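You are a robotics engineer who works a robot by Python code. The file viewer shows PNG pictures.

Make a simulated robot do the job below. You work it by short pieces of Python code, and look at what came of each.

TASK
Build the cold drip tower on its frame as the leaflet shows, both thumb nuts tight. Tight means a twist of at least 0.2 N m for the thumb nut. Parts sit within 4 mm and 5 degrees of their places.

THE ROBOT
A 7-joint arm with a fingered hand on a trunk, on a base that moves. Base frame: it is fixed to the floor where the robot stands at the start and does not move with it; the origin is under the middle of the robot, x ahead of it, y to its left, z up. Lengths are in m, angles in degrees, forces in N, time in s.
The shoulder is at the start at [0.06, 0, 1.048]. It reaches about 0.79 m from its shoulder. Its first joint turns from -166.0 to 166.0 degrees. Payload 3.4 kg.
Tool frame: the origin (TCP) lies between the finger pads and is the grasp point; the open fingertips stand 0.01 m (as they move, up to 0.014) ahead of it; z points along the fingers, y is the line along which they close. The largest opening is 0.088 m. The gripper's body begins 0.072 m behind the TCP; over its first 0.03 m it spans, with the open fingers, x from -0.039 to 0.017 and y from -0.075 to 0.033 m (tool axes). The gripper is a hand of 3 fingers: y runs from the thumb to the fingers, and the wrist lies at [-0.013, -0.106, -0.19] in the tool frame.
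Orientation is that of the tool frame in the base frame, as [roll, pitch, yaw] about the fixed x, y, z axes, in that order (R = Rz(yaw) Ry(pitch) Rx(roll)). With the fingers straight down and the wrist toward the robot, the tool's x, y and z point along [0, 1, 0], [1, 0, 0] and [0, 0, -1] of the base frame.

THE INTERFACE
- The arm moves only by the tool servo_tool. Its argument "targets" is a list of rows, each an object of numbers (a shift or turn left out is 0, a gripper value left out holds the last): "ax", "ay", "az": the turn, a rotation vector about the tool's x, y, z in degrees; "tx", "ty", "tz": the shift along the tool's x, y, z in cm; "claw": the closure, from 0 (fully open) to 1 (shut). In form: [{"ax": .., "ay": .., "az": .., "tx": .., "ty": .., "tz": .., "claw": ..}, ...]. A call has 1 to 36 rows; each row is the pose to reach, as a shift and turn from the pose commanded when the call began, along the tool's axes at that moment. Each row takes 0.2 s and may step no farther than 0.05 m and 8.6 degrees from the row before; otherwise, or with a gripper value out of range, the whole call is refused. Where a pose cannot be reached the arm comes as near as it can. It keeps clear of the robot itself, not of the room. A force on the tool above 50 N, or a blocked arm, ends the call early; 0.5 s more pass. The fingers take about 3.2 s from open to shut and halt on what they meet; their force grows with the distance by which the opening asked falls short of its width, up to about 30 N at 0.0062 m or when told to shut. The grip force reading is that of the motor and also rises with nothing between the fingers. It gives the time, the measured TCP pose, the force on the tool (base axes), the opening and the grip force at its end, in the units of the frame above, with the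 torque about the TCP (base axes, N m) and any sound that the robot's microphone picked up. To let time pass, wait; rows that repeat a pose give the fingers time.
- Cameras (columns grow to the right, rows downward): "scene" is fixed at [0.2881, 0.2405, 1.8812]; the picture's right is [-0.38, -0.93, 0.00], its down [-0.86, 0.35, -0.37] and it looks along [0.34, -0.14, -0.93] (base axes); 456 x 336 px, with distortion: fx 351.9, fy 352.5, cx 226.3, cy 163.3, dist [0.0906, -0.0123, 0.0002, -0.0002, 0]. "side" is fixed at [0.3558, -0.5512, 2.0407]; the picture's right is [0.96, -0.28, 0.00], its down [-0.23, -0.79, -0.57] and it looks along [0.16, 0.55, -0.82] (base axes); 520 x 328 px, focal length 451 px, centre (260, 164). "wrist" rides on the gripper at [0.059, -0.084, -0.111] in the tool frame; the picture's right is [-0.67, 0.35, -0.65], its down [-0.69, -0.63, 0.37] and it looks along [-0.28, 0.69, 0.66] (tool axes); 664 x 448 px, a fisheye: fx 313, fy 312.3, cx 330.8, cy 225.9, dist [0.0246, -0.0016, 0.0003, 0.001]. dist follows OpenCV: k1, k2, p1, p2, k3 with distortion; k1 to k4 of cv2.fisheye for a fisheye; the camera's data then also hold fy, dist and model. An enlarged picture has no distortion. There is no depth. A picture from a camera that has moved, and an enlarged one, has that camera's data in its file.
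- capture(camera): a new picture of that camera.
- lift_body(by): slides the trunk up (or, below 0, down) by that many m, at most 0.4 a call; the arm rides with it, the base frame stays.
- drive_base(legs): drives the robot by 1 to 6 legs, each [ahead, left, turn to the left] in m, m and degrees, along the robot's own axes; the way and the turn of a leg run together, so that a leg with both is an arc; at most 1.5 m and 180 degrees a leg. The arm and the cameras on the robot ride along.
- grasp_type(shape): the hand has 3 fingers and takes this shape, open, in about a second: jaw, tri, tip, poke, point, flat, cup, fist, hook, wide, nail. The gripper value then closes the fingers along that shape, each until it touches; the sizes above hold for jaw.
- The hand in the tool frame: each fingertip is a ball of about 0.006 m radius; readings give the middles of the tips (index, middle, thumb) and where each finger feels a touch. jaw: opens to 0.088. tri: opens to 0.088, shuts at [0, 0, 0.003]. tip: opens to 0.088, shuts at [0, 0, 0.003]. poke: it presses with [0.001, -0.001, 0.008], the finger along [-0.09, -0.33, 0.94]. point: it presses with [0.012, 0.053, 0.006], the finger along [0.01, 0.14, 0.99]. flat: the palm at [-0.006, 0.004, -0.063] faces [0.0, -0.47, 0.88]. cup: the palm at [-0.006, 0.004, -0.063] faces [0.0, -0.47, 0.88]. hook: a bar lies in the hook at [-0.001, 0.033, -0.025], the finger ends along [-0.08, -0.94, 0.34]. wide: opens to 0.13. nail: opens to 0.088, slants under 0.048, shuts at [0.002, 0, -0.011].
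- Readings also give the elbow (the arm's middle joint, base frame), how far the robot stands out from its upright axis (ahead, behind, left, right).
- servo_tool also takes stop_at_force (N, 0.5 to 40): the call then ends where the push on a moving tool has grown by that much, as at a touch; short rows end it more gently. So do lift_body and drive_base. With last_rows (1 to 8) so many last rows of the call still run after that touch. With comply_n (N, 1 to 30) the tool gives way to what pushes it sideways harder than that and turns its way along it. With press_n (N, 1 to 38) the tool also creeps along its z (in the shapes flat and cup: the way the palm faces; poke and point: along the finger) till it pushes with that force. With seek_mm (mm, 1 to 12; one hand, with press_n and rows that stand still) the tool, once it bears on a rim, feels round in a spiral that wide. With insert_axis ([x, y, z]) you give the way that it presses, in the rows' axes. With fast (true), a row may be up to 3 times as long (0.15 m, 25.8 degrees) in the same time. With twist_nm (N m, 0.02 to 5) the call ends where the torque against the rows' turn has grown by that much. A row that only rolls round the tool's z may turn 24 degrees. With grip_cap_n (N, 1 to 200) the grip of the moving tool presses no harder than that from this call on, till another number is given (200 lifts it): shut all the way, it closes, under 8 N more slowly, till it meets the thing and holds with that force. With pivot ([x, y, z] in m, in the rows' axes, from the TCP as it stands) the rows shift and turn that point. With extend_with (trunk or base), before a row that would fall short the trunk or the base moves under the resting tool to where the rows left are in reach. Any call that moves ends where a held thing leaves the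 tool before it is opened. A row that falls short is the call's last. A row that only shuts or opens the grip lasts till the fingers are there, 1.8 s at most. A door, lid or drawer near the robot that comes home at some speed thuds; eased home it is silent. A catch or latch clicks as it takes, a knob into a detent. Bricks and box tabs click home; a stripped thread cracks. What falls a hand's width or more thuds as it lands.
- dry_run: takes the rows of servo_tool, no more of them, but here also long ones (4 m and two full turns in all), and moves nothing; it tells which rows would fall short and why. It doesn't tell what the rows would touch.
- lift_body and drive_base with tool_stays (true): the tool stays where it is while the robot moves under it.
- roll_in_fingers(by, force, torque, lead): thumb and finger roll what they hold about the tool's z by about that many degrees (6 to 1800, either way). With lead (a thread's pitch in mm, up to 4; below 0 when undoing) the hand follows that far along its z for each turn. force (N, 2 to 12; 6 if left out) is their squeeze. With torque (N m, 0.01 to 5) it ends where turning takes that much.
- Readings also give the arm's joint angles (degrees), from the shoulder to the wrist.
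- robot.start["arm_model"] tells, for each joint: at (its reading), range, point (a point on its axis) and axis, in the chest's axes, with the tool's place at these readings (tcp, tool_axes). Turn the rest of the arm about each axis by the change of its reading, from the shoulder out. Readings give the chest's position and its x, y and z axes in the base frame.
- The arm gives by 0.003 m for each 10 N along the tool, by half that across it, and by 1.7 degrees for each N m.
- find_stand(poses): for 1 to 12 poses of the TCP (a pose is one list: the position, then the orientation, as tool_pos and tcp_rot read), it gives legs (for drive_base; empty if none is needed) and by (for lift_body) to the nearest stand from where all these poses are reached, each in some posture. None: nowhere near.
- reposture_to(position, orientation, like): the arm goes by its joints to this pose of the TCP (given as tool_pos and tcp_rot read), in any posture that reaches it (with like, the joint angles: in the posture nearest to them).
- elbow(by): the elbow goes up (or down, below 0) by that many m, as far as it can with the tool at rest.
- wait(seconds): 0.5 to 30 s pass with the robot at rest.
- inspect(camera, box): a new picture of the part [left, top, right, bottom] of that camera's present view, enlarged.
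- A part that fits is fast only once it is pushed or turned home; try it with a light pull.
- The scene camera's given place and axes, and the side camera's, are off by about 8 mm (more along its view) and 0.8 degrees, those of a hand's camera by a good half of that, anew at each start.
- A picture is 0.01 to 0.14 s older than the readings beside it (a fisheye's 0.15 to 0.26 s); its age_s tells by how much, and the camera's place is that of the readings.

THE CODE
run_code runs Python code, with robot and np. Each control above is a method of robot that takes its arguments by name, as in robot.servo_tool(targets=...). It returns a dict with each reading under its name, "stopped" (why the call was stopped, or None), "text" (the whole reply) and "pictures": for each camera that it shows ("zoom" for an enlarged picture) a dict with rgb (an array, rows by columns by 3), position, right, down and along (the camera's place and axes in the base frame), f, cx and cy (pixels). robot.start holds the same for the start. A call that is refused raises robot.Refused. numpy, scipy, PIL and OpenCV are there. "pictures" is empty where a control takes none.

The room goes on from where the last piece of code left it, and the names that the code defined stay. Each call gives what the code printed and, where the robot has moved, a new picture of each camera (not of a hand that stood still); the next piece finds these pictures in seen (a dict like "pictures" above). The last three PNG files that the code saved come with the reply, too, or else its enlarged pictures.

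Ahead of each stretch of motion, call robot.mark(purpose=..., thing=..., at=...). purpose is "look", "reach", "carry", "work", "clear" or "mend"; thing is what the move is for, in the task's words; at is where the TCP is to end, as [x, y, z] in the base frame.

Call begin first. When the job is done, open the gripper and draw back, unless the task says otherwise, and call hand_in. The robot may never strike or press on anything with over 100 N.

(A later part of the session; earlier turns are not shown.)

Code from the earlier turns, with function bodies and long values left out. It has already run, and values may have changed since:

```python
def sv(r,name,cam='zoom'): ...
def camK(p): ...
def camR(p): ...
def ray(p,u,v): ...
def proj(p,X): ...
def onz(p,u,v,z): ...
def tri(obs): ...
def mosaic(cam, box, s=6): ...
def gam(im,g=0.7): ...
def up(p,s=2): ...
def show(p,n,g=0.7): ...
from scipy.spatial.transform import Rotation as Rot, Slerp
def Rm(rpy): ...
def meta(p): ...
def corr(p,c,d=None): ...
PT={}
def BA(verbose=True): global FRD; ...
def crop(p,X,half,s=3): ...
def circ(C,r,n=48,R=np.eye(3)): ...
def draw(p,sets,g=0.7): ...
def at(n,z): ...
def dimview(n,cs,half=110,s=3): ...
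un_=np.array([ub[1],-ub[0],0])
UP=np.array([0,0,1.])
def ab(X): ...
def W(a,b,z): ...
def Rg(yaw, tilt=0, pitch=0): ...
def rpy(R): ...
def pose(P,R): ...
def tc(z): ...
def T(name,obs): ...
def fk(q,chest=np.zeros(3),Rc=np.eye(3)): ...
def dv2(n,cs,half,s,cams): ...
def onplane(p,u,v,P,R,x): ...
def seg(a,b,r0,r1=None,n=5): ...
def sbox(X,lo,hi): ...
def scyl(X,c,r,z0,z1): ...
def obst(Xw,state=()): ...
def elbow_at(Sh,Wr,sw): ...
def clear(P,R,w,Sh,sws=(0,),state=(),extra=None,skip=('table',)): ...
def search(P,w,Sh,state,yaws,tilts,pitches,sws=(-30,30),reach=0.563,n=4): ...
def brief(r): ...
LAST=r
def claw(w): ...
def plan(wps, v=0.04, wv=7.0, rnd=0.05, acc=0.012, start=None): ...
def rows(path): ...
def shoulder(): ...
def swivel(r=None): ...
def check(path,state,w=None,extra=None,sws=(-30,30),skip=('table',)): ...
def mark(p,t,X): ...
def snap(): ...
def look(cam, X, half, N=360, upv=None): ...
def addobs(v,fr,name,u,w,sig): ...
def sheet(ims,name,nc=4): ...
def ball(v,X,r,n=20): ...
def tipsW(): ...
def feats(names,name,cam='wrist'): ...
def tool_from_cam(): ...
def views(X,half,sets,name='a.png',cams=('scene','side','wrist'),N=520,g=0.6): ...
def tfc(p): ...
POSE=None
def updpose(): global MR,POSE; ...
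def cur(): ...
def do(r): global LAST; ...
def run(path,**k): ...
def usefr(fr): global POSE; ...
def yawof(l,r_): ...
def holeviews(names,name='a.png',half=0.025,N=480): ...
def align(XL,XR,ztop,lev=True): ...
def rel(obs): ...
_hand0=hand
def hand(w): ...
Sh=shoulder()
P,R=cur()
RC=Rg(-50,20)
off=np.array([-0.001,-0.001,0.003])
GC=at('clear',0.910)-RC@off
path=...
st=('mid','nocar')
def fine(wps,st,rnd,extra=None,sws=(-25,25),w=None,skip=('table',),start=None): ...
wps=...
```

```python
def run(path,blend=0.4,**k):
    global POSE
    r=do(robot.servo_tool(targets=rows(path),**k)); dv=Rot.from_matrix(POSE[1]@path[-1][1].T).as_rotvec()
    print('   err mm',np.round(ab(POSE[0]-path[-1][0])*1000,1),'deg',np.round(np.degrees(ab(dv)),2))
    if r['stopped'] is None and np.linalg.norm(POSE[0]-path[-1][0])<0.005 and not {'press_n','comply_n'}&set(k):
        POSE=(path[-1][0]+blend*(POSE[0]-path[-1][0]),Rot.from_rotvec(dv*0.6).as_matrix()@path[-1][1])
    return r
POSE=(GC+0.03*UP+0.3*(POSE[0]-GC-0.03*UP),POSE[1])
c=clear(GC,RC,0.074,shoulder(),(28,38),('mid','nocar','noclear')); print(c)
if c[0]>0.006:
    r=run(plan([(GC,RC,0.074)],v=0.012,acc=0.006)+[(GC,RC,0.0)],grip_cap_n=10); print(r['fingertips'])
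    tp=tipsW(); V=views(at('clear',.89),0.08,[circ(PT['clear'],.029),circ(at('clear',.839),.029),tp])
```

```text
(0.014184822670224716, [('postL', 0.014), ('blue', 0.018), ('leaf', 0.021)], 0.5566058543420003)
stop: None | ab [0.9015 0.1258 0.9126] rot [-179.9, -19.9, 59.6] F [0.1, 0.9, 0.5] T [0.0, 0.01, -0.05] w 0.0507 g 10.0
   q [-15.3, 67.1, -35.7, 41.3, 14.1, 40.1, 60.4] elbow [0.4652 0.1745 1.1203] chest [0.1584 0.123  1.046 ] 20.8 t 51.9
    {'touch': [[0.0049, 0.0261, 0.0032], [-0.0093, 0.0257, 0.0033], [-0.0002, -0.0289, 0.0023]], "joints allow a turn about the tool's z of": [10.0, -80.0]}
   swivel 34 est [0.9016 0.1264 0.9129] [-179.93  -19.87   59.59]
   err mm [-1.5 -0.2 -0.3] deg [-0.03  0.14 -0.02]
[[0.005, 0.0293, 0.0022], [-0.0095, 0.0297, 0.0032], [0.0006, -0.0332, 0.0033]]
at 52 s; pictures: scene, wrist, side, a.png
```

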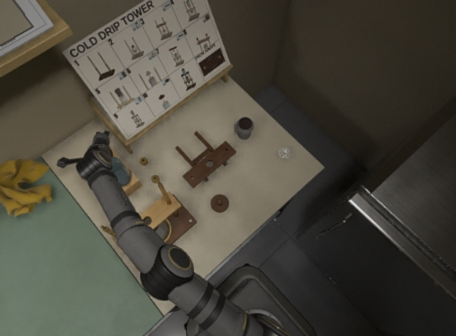

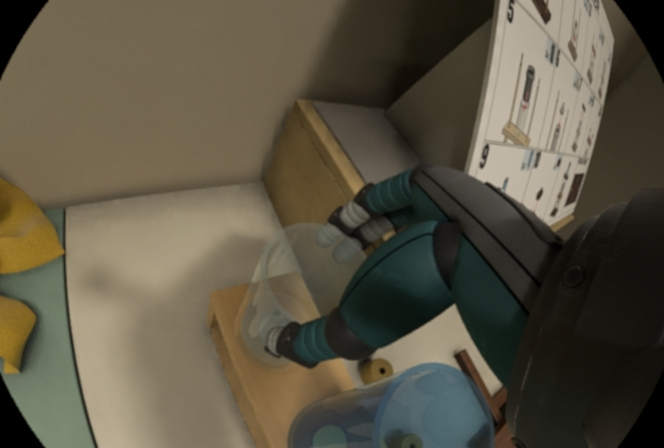

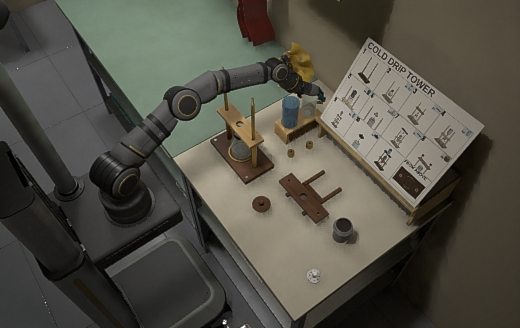

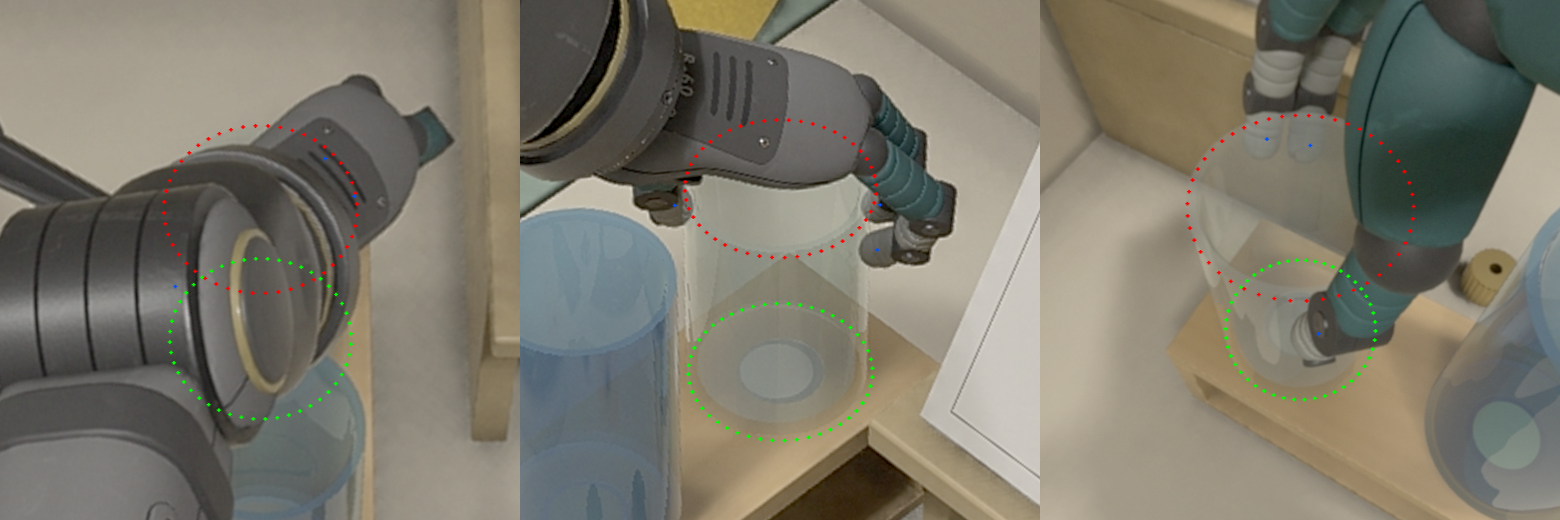

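```python
P,R=cur(); hb=R.T@(at('clear',0.839)-P); hu=R.T@UP
ex=np.vstack([seg(hb+0.02*hu,hb+0.06*hu,.031,n=3),seg(hb,hb-0.04*hu,.012,.005,4),np.array([list(R.T@(x-P))+[.003] for x in circ(at('clear',.841),.026,12)])])
R1=Rg(-36,20); G=tc(PT['pLm'][2]+0.012+0.05)-R1@hb
wps=[(P+0.055*UP,R),(P+W(-0.013,0,0.118),R),(P+W(-0.031,0,0.17),R),(W(0.76,0.14,P[2]+0.18),Rg(-45,20)),(G+0.025*UP+0.01*un_,R1),(G,R1)]
c=fine(wps,('mid','nocar','noclear'),0.02,ex,sws=(-20,35),skip=('table','box'))
path=plan(wps,v=0.025,rnd=0.02,acc=0.006); print(len(path),robot.dry_run(targets=rows(path))['text'])
if c>0.007:
    mark('carry','clear cylinder',G-0.05*UP); run(path)
    P,R=cur(); B=P+R@hb
    V=views(tc(1.0),0.09,[circ(B,.029),circ(B+0.083*R@hu,.029),circ(tc(PT['pLm'][2]+.012),.0125,20),[B-0.01*k*R@hu for k in range(5)]])
```

```text
{'postL': (0.015, array([0.903, 0.126, 0.921])), 'postR': (0.013, array([0.629, 0.147, 1.07 ])), 'blue': (0.016, array([0.891, 0.126, 1.023])), 'mid': (0.005, array([0.629, 0.147, 1.07 ]))} reach 0.341 0.564
21 every row is in reach
fingertips at the last pose, as now bent (base frame): [[0.573, 0.346, 1.068], [0.57, 0.333, 1.063], [0.512, 0.359, 1.066]]
at 52 s; pictures: scene, wrist, side
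```

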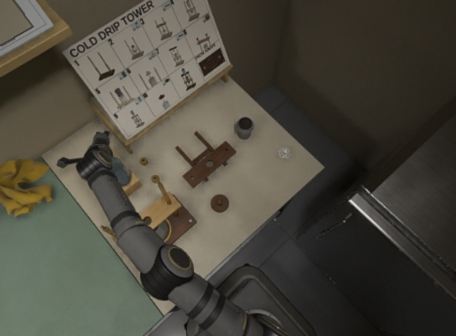

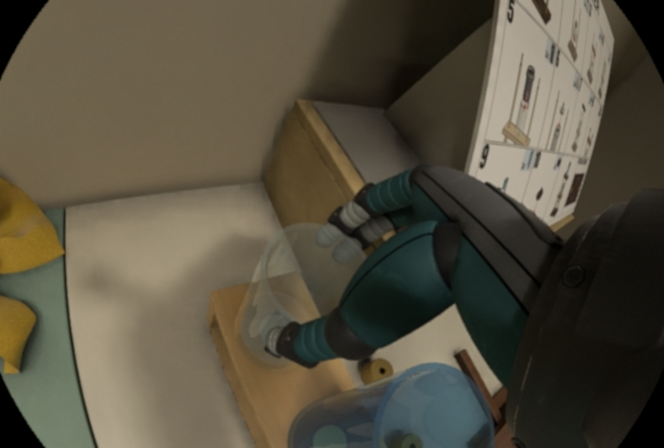

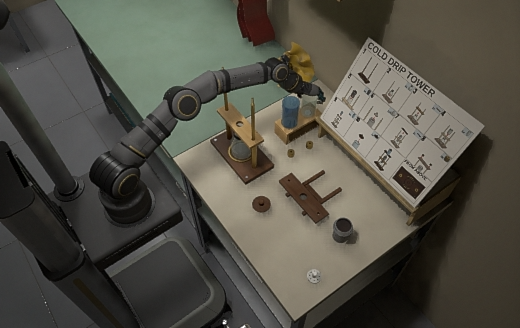

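```python
mark('carry','clear cylinder',G-0.05*UP); run(path)
P,R=cur(); B=P+R@hb
V=views(tc(1.0),0.09,[circ(B,.029),circ(B+0.083*R@hu,.029),circ(tc(PT['pLm'][2]+.012),.0125,20),[B-0.01*k*R@hu for k in range(5)]])
```

```text
stop: None | ab [0.6299 0.147  1.0676] rot [179.7, -20.3, 73.4] F [-0.2, 0.5, -0.1] T [-0.03, 0.0, -0.03] w 0.0505 g 9.8
   q [-53.4, -18.8, -42.3, 121.6, -44.1, 39.3, 79.2] elbow [0.2037 0.0636 1.3019] chest [0.157  0.1227 1.0451] 20.8 t 57.2
    {'touch': [[0.003, 0.0265, 0.0032], [-0.0087, 0.0261, 0.003], [-0.0005, -0.0294, 0.002]], "joints allow a turn about the tool's z of": [140.0, -230.0]}
   swivel -15 est [0.6289 0.1469 1.0679] [179.69 -20.19  73.36]
   err mm [-0.2  0.4 -2.4] deg [-0.02 -0.35 -0.38]
at 57 s; pictures: scene, wrist, side, a.png
```

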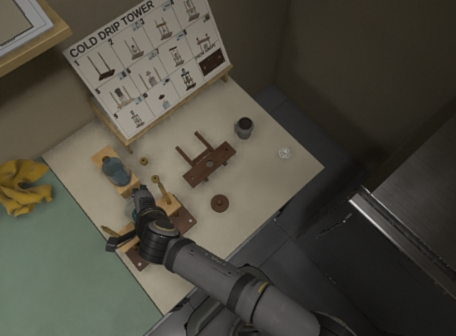

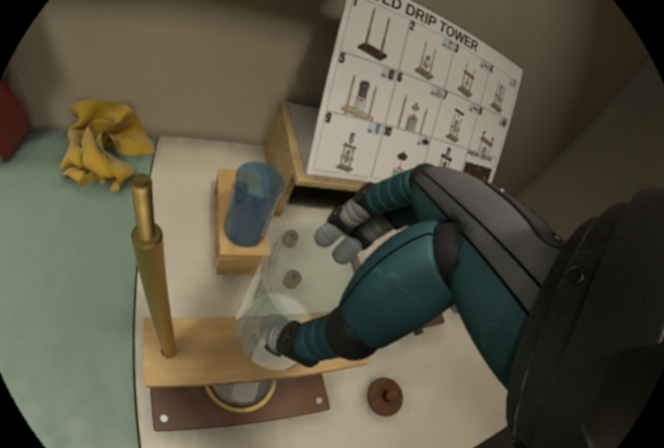

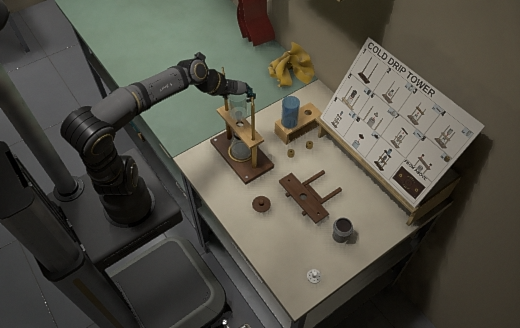

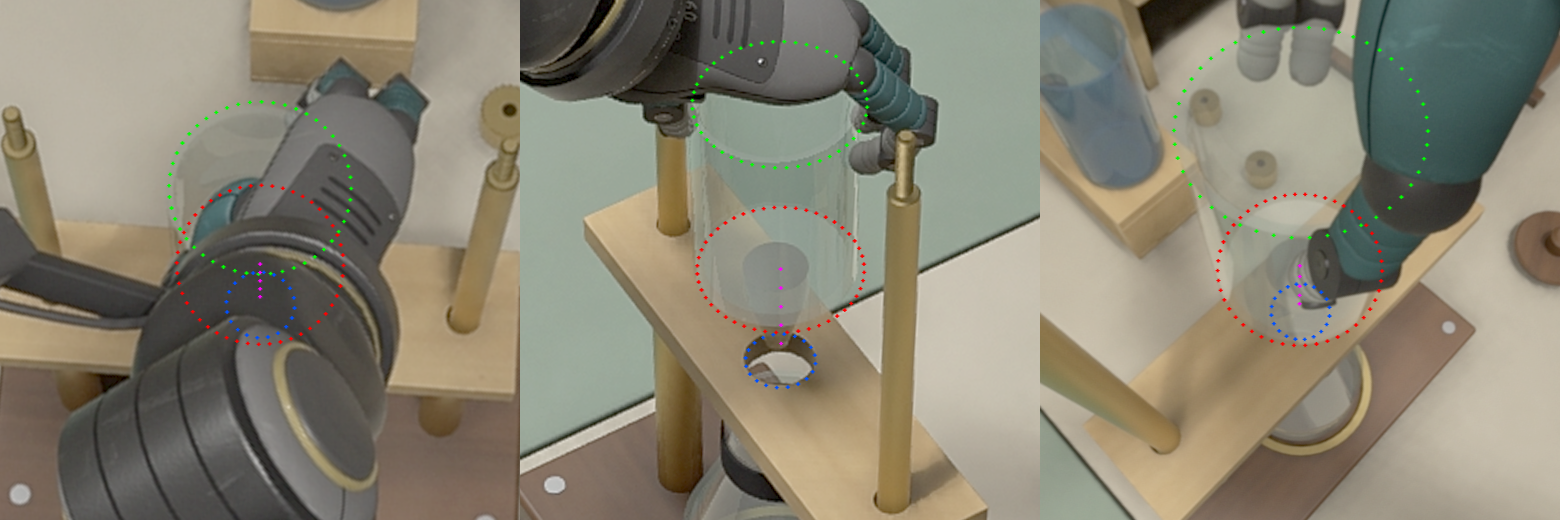

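```python
V=views(B-0.015*UP,0.04,[circ(B,.0115,20),circ(B,.028,24),circ(tc(PT['pLm'][2]+.012),.0125,20),[B-0.01*k*R@hu for k in range(5)]],cams=('side','wrist'),N=720,g=1.0)
```

```text
at 57 s; pictures: a.png
```

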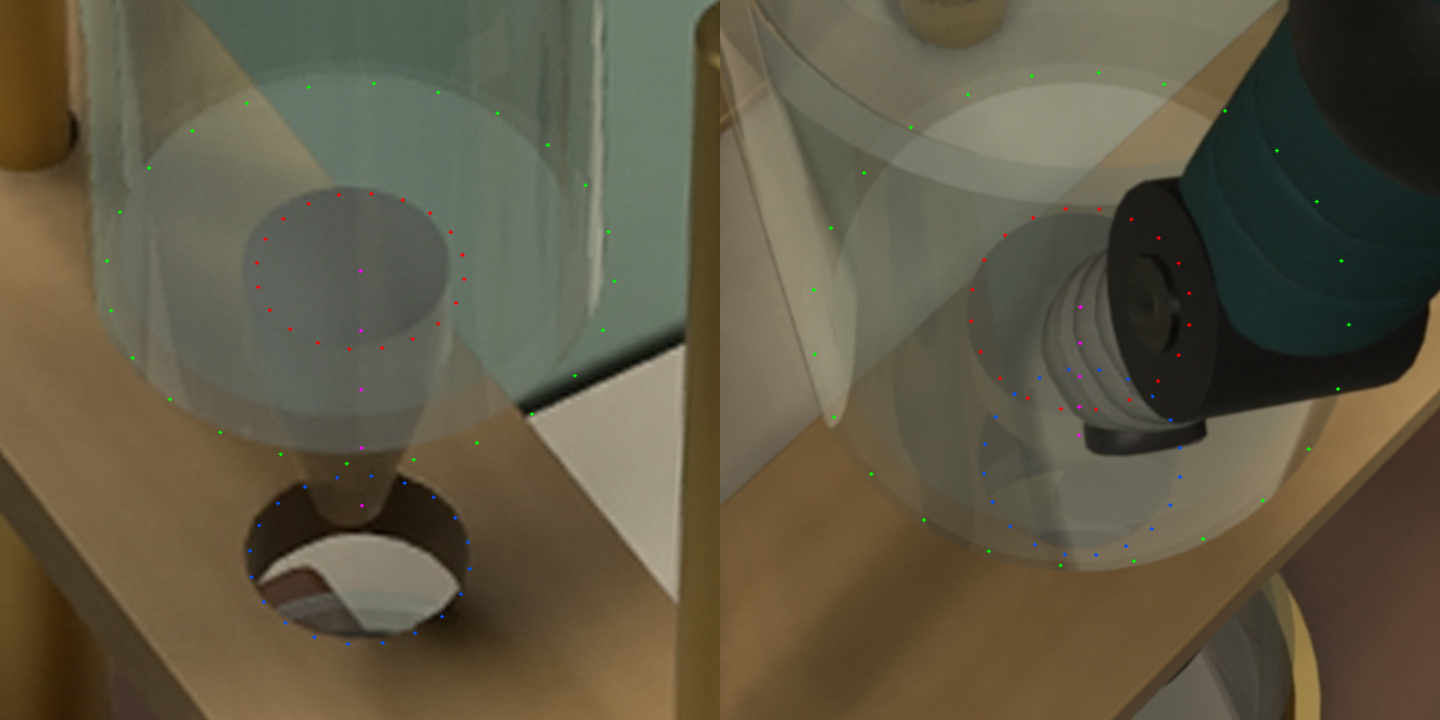

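```python
P,R=cur(); ZM=PT['pLm'][2]+0.012
G=tc(ZM)-R@hb+W(0.0012,-0.0005,0); print(clear(G,R,0.07,shoulder(),(-15,),('mid','nocar','noclear')))
run(plan([(G+0.035*UP,R),(G-0.004*UP,R)],v=0.005,acc=0.004,rnd=0.003),stop_at_force=4); print(ab(G))
V=views(tc(0.985),0.08,[circ(tc(ZM),.028),circ(tc(ZM+.083),.029),circ(tc(ZM),.0125,20)],g=0.9)
```

```text
(0.012414658466761994, [('postR', 0.012), ('postL', 0.035), ('mid', 0.062)], 0.3165427969200555)
stop: stopped in row 12: the force on the tool changed by as much as was asked; the commanded pose now lies on the row's line, as far along as the tool got | ab [0.631  0.1467 1.0198] rot [179.8, -20.3, 73.4] F [-0.6, -0.6, 0.5] T [-0.01, 0.0, -0.03] w 0.0509 g 10.1
   q [-50.5, -13.3, -43.0, 127.4, -46.6, 29.1, 84.1] elbow [0.2151 0.078  1.3039] chest [0.1568 0.1226 1.045 ] 20.8 t 60.4
    {'touch': [[0.0041, 0.0264, 0.0029], [-0.0083, 0.0255, 0.0027], [0.0, -0.0302, 0.0025]], "joints allow a turn about the tool's z of": [160.0, -240.0], 'stopped in row 12': "the force on the tool changed by as much as was asked; the commanded pose now lies on the row's line, as far along as the tool got"}
   swivel -11 est [0.6299 0.1462 1.0202] [179.78 -20.25  73.4 ]
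   err mm [-0.2  0.2  3.9] deg [ 0.09 -0.11 -0.08]
[0.6301 0.146  1.0203]
at 60 s; pictures: scene, wrist, side, a.png
```

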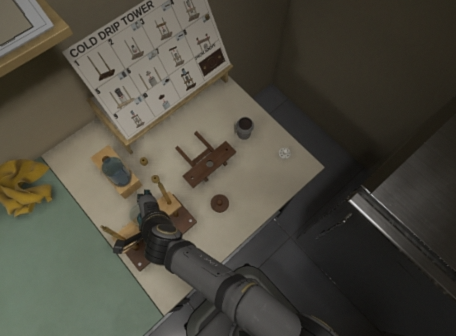

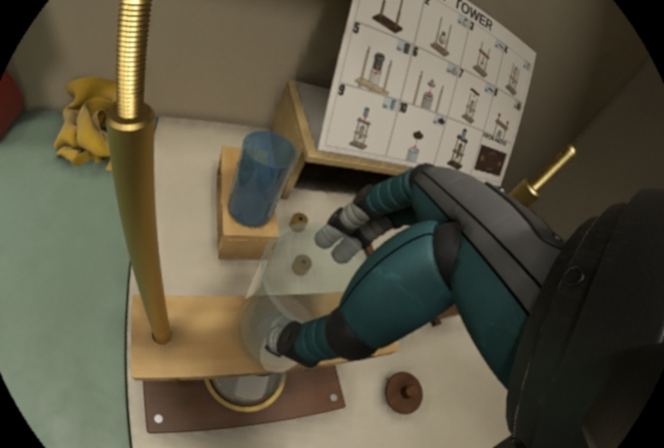

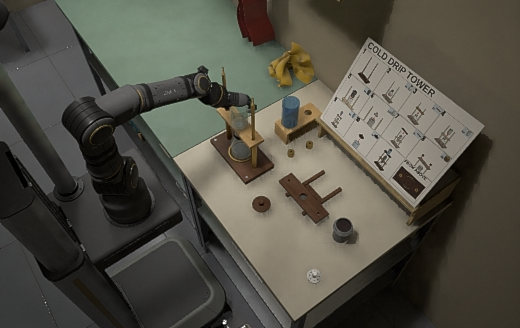

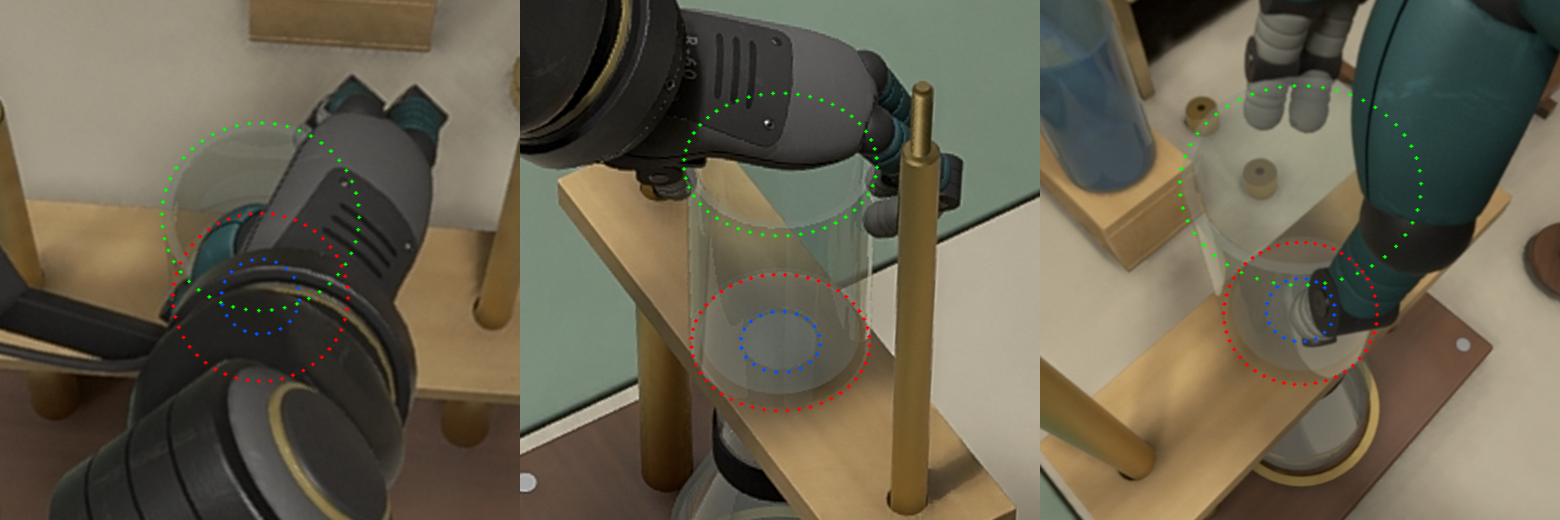

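```python
P,R=cur(); RB=Rg(-42); off=np.array([-0.001,-0.001,0.003]); GB=PT['bask']-0.0055*UP-RB@off
wps=[(P+0.06*UP,R),(W(0.62,0.135,1.17),Rg(-38,12)),(W(0.63,0.02,1.175),Rg(-40,6)),(GB+0.11*UP,RB,0.07),(GB+0.022*UP,RB)]
st=('mid','nocar','noclear')
c=fine(wps,st,0.05,w=0.072,sws=(-40,10)); print(robot.dry_run(targets=rows(plan(wps)))['text'])
if c>0.007:
    mark('clear','clear cylinder',P+0.06*UP); run([(P,R,0.072)])
    mark('reach','filter basket',GB); run(plan(wps,v=0.045,rnd=0.05,acc=0.01))
    tp=tipsW(); V=views(PT['bask'],0.055,[circ(PT['bask'],.025),circ(PT['bask']-0.013*UP,.0295),tp])
    V=views(tc(0.985),0.08,[circ(tc(ZM),.028),circ(tc(ZM+.083),.029),circ(tc(ZM),.0125,20)],'b.png',('scene','side'),g=0.9)
```

```text
{'postR': (0.012, array([0.63 , 0.146, 1.028])), 'postL': (0.038, array([0.63 , 0.146, 1.028])), 'bask': (0.013, array([ 0.701, -0.283,  0.873]))} reach 0.32 0.531
every row is in reach
fingertips at the last pose, as now bent (base frame): [[0.784, -0.038, 0.869], [0.78, -0.051, 0.87], [0.724, -0.019, 0.87]]
stop: None | ab [0.6312 0.1469 1.0198] rot [179.7, -20.3, 73.4] F [0.1, -0.1, -0.9] T [-0.02, 0.0, 0.01] w 0.0731 g 0.1
   q [-50.5, -13.3, -43.0, 127.4, -46.7, 29.1, 84.2] elbow [0.2145 0.082  1.3072] chest [0.1569 0.1227 1.0451] 20.8 t 61.6
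    {'mean force': [-0.1, -0.02, 0.17], "joints allow a turn about the tool's z of": [160.0, -240.0]}
   swivel -10 est [0.6302 0.1463 1.0203] [179.7  -20.25  73.41]
   err mm [0.3 0.1 0.1] deg [-0.04 -0.06 -0.02]
stop: None | ab [ 0.7015 -0.2821  0.8739] rot [179.9, 0.0, 68.0] F [0.7, -0.6, 0.3] T [0.01, 0.01, -0.01] w 0.0714 g 0.0
   q [22.5, 59.9, -36.9, 62.1, 50.6, 32.8, -25.9] elbow [0.4318 0.0148 1.153 ] chest [0.1582 0.1223 1.0462] 20.8 t 67.0
    {"joints allow a turn about the tool's z of": [50.0, -40.0]}
   swivel 32 est [ 0.701  -0.282   0.8732] [179.88   0.05  68.  ]
   err mm [0.5 1.1 0.1] deg [-0.11 -0.05  0.37]
at 67 s; pictures: scene, wrist, side, a.png, b.png
```

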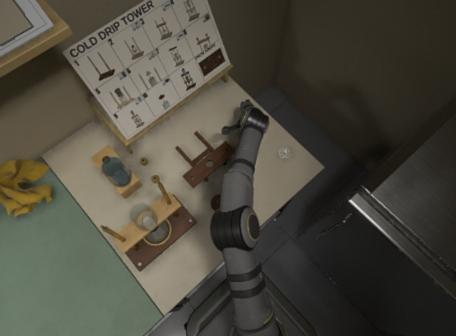

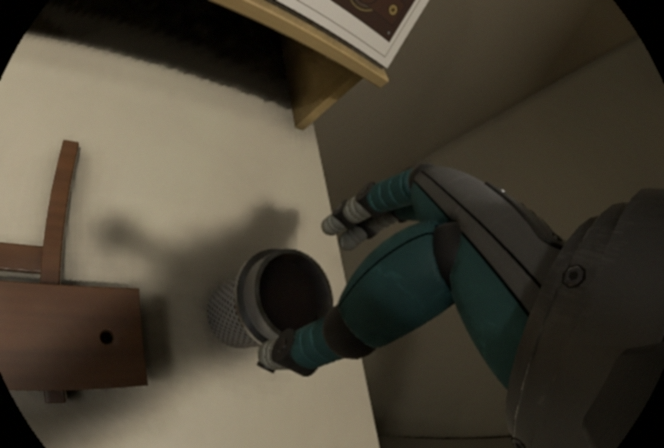

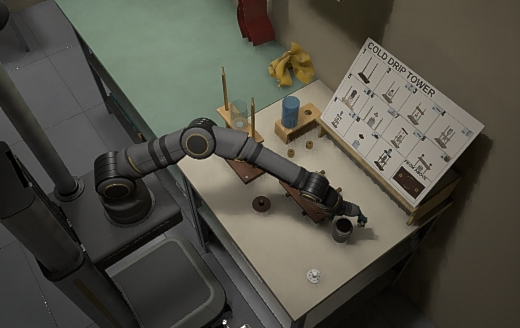

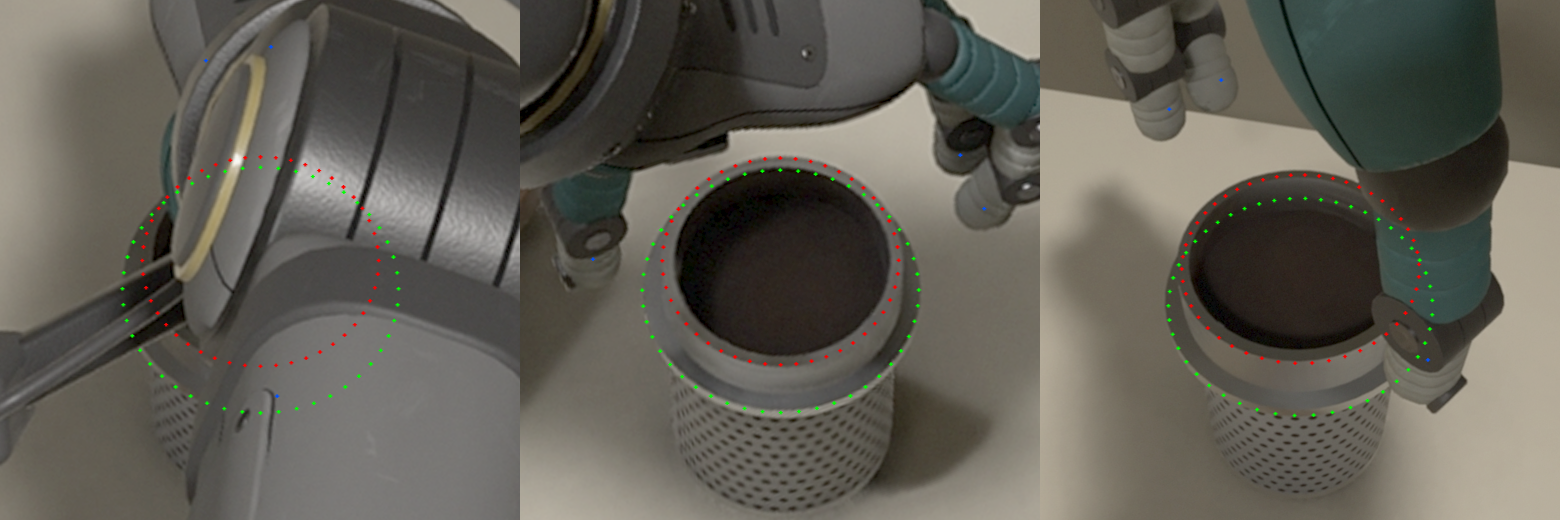

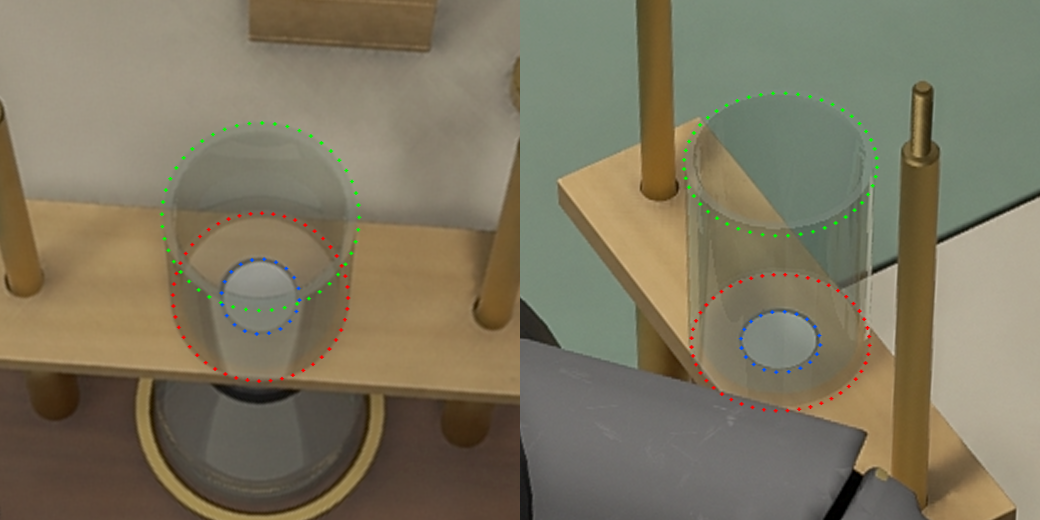

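```python
r=run(plan([(GB,RB,0.064)],v=0.01,acc=0.005)+[(GB,RB,0.0)],grip_cap_n=10); print(r['fingertips'])
P,R=cur(); hb=R.T@(at('bask',0.781)-P); ht=R.T@(PT['bask']-P); hu=R.T@UP; print(hb)
if len(r.get('touch',[]))==3 and 0.038<r['width']<0.05:
    ex=np.vstack([seg(hb+0.015*hu,hb+0.06*hu,.03,n=3)])
    R1=Rg(0); G=tc(ZM+0.083+0.01)-R1@hb
    wps=[(P+0.07*UP,R),(W(0.55,-0.02,1.11),Rg(-15)),(W(0.555,0.148,1.135),R1),(G+0.03*UP,R1),(G,R1)]
    c=fine(wps,('mid','nocar','noclear','nobask'),0.05,ex,sws=(-35,35))
    path=plan(wps,v=0.04,rnd=0.05,acc=0.008); print(len(path),robot.dry_run(targets=rows(path))['text'])
    if c>0.007:
        mark('carry','filter basket',G-0.066*UP); run(path)
        P,R=cur(); B=P+R@hb
        V=views(tc(1.065),0.07,[circ(B,.024,32),circ(P+R@ht,.025,32),circ(tc(ZM+.083),.029,32)],g=0.8)
```

```text
stop: None | ab [ 0.7006 -0.284   0.8511] rot [179.8, 0.1, 67.5] F [0.1, 0.4, 1.1] T [-0.05, -0.05, -0.01] w 0.0437 g 9.9
   q [23.3, 61.8, -35.4, 62.2, 51.4, 30.3, -26.6] elbow [0.4358 0.0131 1.1446] chest [0.1581 0.1224 1.0462] 20.8 t 69.9
    {'touch': [[0.0035, 0.0232, 0.0042], [-0.0082, 0.0271, 0.0088], [0.0002, -0.027, 0.0027]], "joints allow a turn about the tool's z of": [50.0, -40.0]}
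   swivel 32 est [ 0.7007 -0.284   0.8515] [179.78   0.09  67.46]
   err mm [ 0.2 -0.9  0.3] deg [-0.22 -0.11 -0.17]
[[0.0053, 0.0263, 0.0029], [-0.01, 0.0282, 0.0035], [0.0006, -0.0304, 0.0028]]
[-0.0007 -0.0015  0.0703]
{'postR': (0.029, array([0.553, 0.071, 1.124])), 'postL': (0.039, array([0.629, 0.148, 1.132]))} reach 0.356 0.525
22 every row is in reach
fingertips at the last pose, as now bent (base frame): [[0.568, 0.364, 1.107], [0.575, 0.351, 1.106], [0.517, 0.34, 1.107]]
stop: None | ab [0.6306 0.1474 1.1101] rot [-179.8, 0.0, 109.6] F [0.0, 0.9, -0.3] T [-0.03, 0.04, -0.02] w 0.0434 g 10.6
   q [-18.8, -8.9, -16.2, 106.6, -5.9, 45.3, 5.8] elbow [0.2157 0.112  1.3119] chest [0.1584 0.1232 1.0461] 20.8 t 74.8
    {'touch': [[0.004, 0.0231, 0.003], [-0.0082, 0.0266, 0.0093], [-0.0003, -0.0256, 0.003]], "joints allow a turn about the tool's z of": [120.0, -110.0]}
   swivel -3 est [0.6303 0.1469 1.1092] [-179.75    0.    109.59]
   err mm [-0.2 -1.3 -0.3] deg [-0.    0.25 -0.04]
at 75 s; pictures: scene, wrist, side, a.png
```

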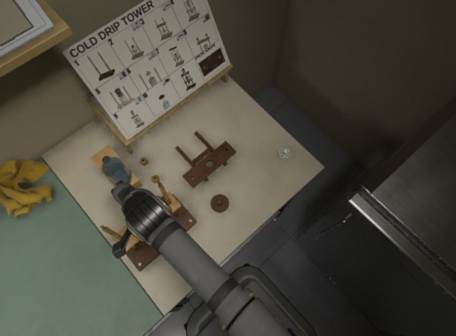

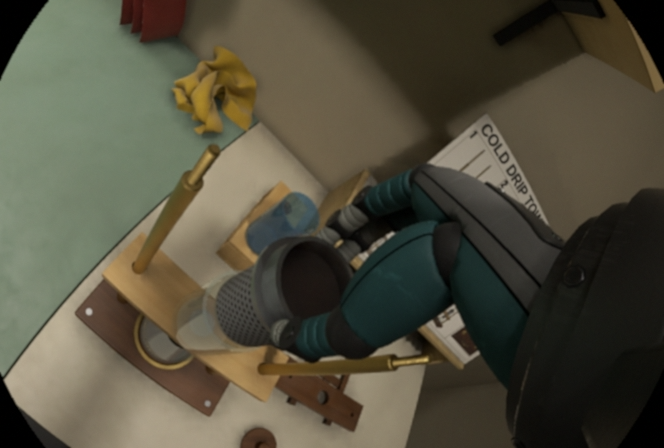

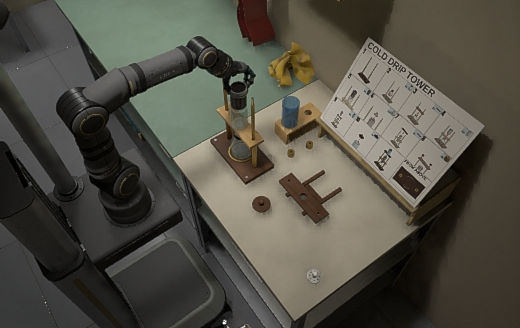

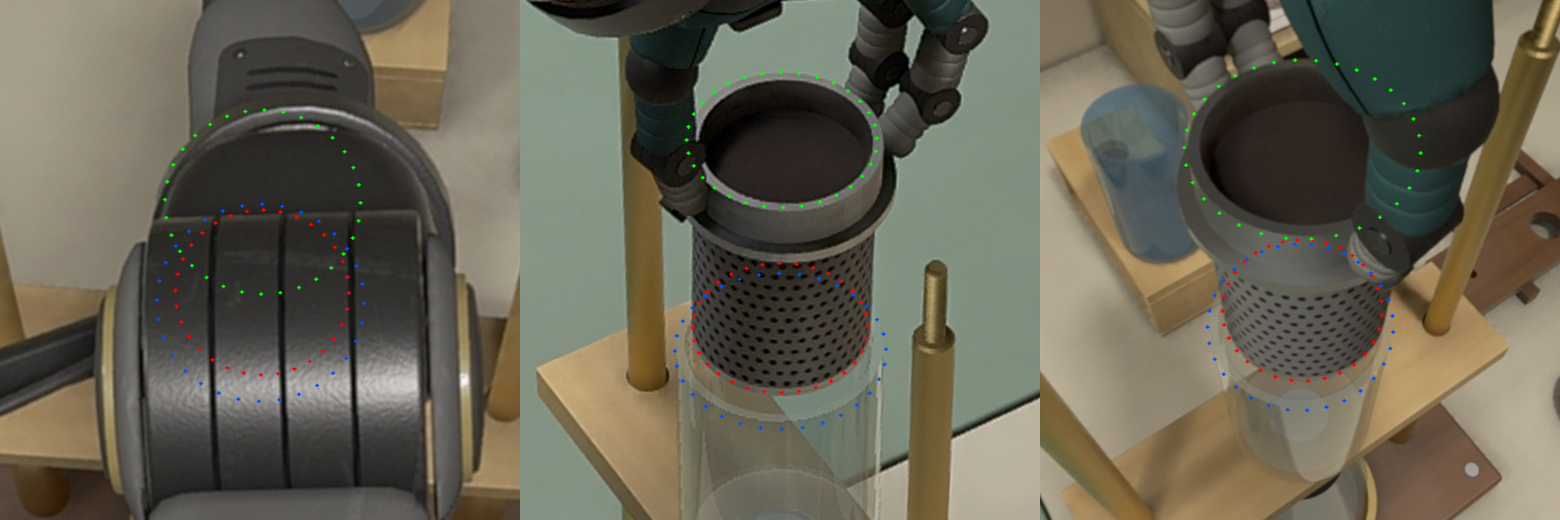

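```python
P,R=cur(); G=P+W(-0.0007,0.0006,0)
run(plan([(G-0.008*UP,R),(G-0.070*UP,R)],v=0.005,acc=0.004,rnd=0.003),stop_at_force=4)
P,R=cur(); print(ab(P+R@ht))
V=views(tc(1.01),0.07,[circ(tc(ZM),.028,32),circ(tc((P+R@ht)[2]),.025,32),circ(tc(ZM+.083),.029,32)],g=0.8,cams=('side','wrist'),N=720)
```

```text
stop: stopped in row 15: the force on the tool changed by as much as was asked; the commanded pose now lies on the row's line, as far along as the tool got | ab [0.6306 0.1471 1.0438] rot [-179.9, 0.0, 109.6] F [-0.4, -0.6, 1.3] T [0.03, -0.06, 0.02] w 0.0438 g 10.1
   q [-18.1, -6.9, -16.0, 116.8, -6.2, 33.1, 6.7] elbow [0.2248 0.1132 1.3089] chest [0.1583 0.1233 1.0461] 20.8 t 78.6
    {'touch': [[0.0039, 0.0236, 0.0045], [-0.0075, 0.0267, 0.009], [-0.0001, -0.027, 0.0032]], "joints allow a turn about the tool's z of": [140.0, -140.0], 'stopped in row 15': "the force on the tool changed by as much as was asked; the commanded pose now lies on the row's line, as far along as the tool got"}
   swivel -3 est [0.6301 0.1481 1.0438] [-179.91   -0.01  109.64]
   err mm [ 0.4 -0.1  4.4] deg [ 0.01 -0.06  0.03]
[0.6288 0.1473 1.0462]
at 79 s; pictures: scene, wrist, side, a.png
```

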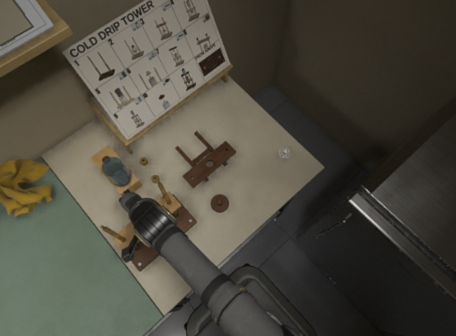

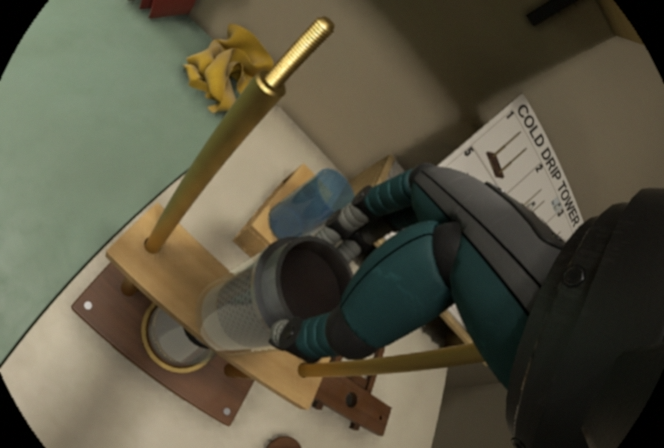

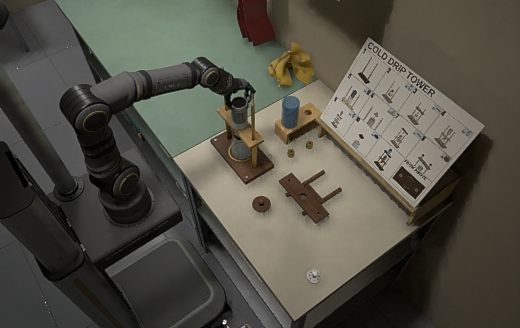

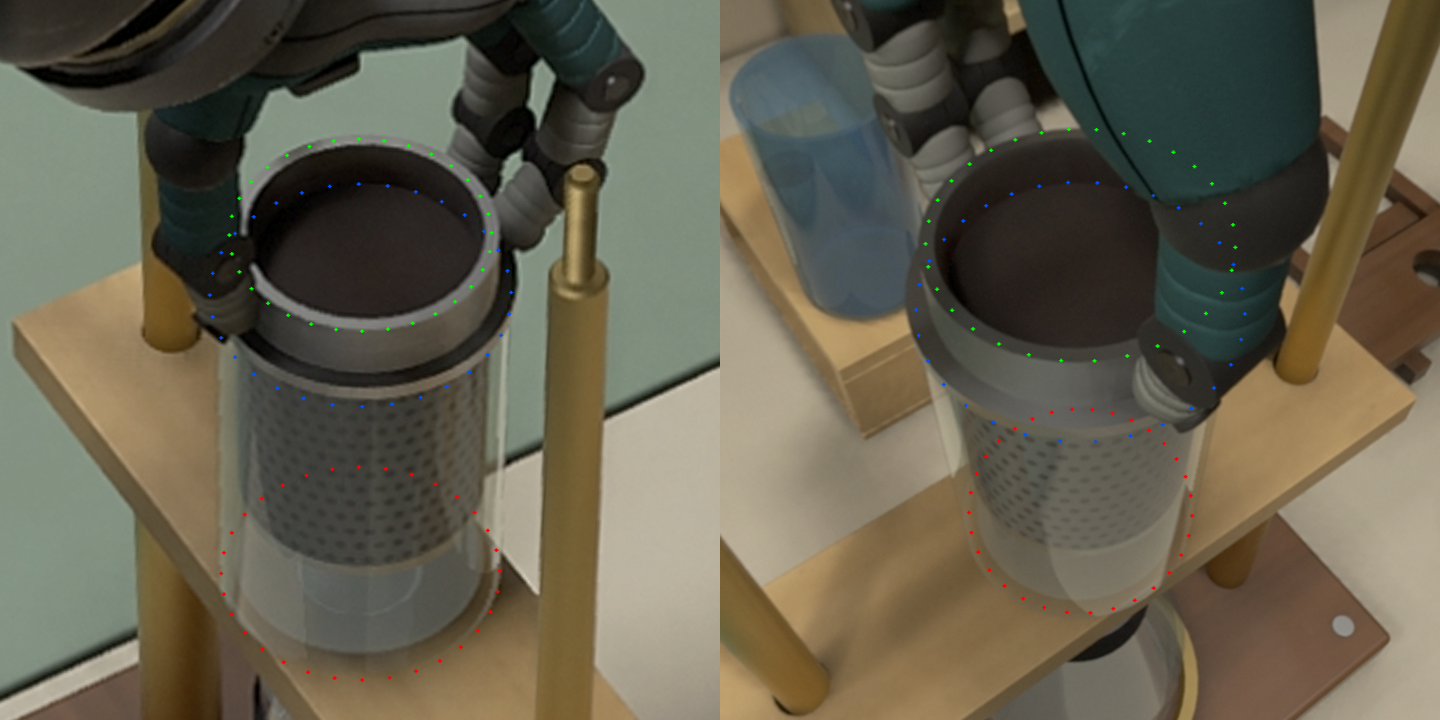

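```python
P,R=cur(); RD=Rg(-50); off=np.array([-0.001,-0.001,0.003]); GD=PT['disc']-0.007*UP-RD@off
wps=[(P+0.045*UP,R),(W(0.545,0.148,1.10),R),(W(0.535,0.0,1.07),Rg(-15),0.05),(GD+0.10*UP,RD,0.032),(GD+0.024*UP,RD)]
st=('mid','nocar','noclear','nobask')
c=fine(wps,st,0.05,w=0.066,sws=(-35,35)); print(robot.dry_run(targets=rows(plan(wps)))['text'])
if c>0.007:
    mark('clear','filter basket',P+0.045*UP); run([(P,R,0.066)])
    mark('reach','drip disc',GD); run(plan(wps,v=0.045,rnd=0.05,acc=0.01))
    tp=tipsW(); V=views(PT['disc'],0.04,[circ(PT['disc'],.0055,16),circ(at('disc',.785),.021),tp])
    V=views(tc(1.02),0.05,[circ(tc(1.045),.025,32),circ(tc(ZM+.083),.029,32),circ(tc(1.035),.0225,32)],'b.png',('scene','side'),g=0.7,N=720)
```

```text
{'postR': (0.033, array([0.54 , 0.073, 1.085]))} reach 0.318 0.466
every row is in reach
fingertips at the last pose, as now bent (base frame): [[0.661, -0.139, 0.818], [0.654, -0.152, 0.817], [0.609, -0.115, 0.819]]
stop: None | ab [0.6291 0.1479 1.044 ] rot [-179.8, 0.0, 109.6] F [-0.5, 1.0, 0.4] T [0.0, 0.0, 0.01] w 0.067 g 0.2
   q [-18.1, -7.0, -16.0, 116.9, -6.2, 33.2, 6.7] elbow [0.2248 0.1132 1.3089] chest [0.1583 0.1232 1.0461] 20.8 t 79.9
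    {'mean force': [0.05, -0.17, 0.42], "joints allow a turn about the tool's z of": [140.0, -140.0]}
   swivel -3 est [0.6286 0.1479 1.0438] [-179.78   -0.01  109.63]
   err mm [-1.5 -0.2  0. ] deg [ 0.    0.13 -0.01]
stop: None | ab [ 0.5554 -0.3353  0.8216] rot [179.9, 0.1, 60.0] F [-0.3, 0.6, 0.1] T [-0.01, 0.01, 0.02] w 0.0326 g 0.0
   q [31.3, 53.8, -36.3, 86.0, 79.8, 25.0, -63.6] elbow [ 0.404  -0.0085  1.1813] chest [0.1575 0.1223 1.0472] 20.8 t 84.4
    {"joints allow a turn about the tool's z of": [90.0, -70.0]}
   swivel 29 est [ 0.5549 -0.3347  0.8213] [179.94   0.11  59.94]
   err mm [ 0.9  0.4 -0.7] deg [-0.12  0.05  0.31]
at 84 s; pictures: scene, wrist, side, a.png, b.png
```

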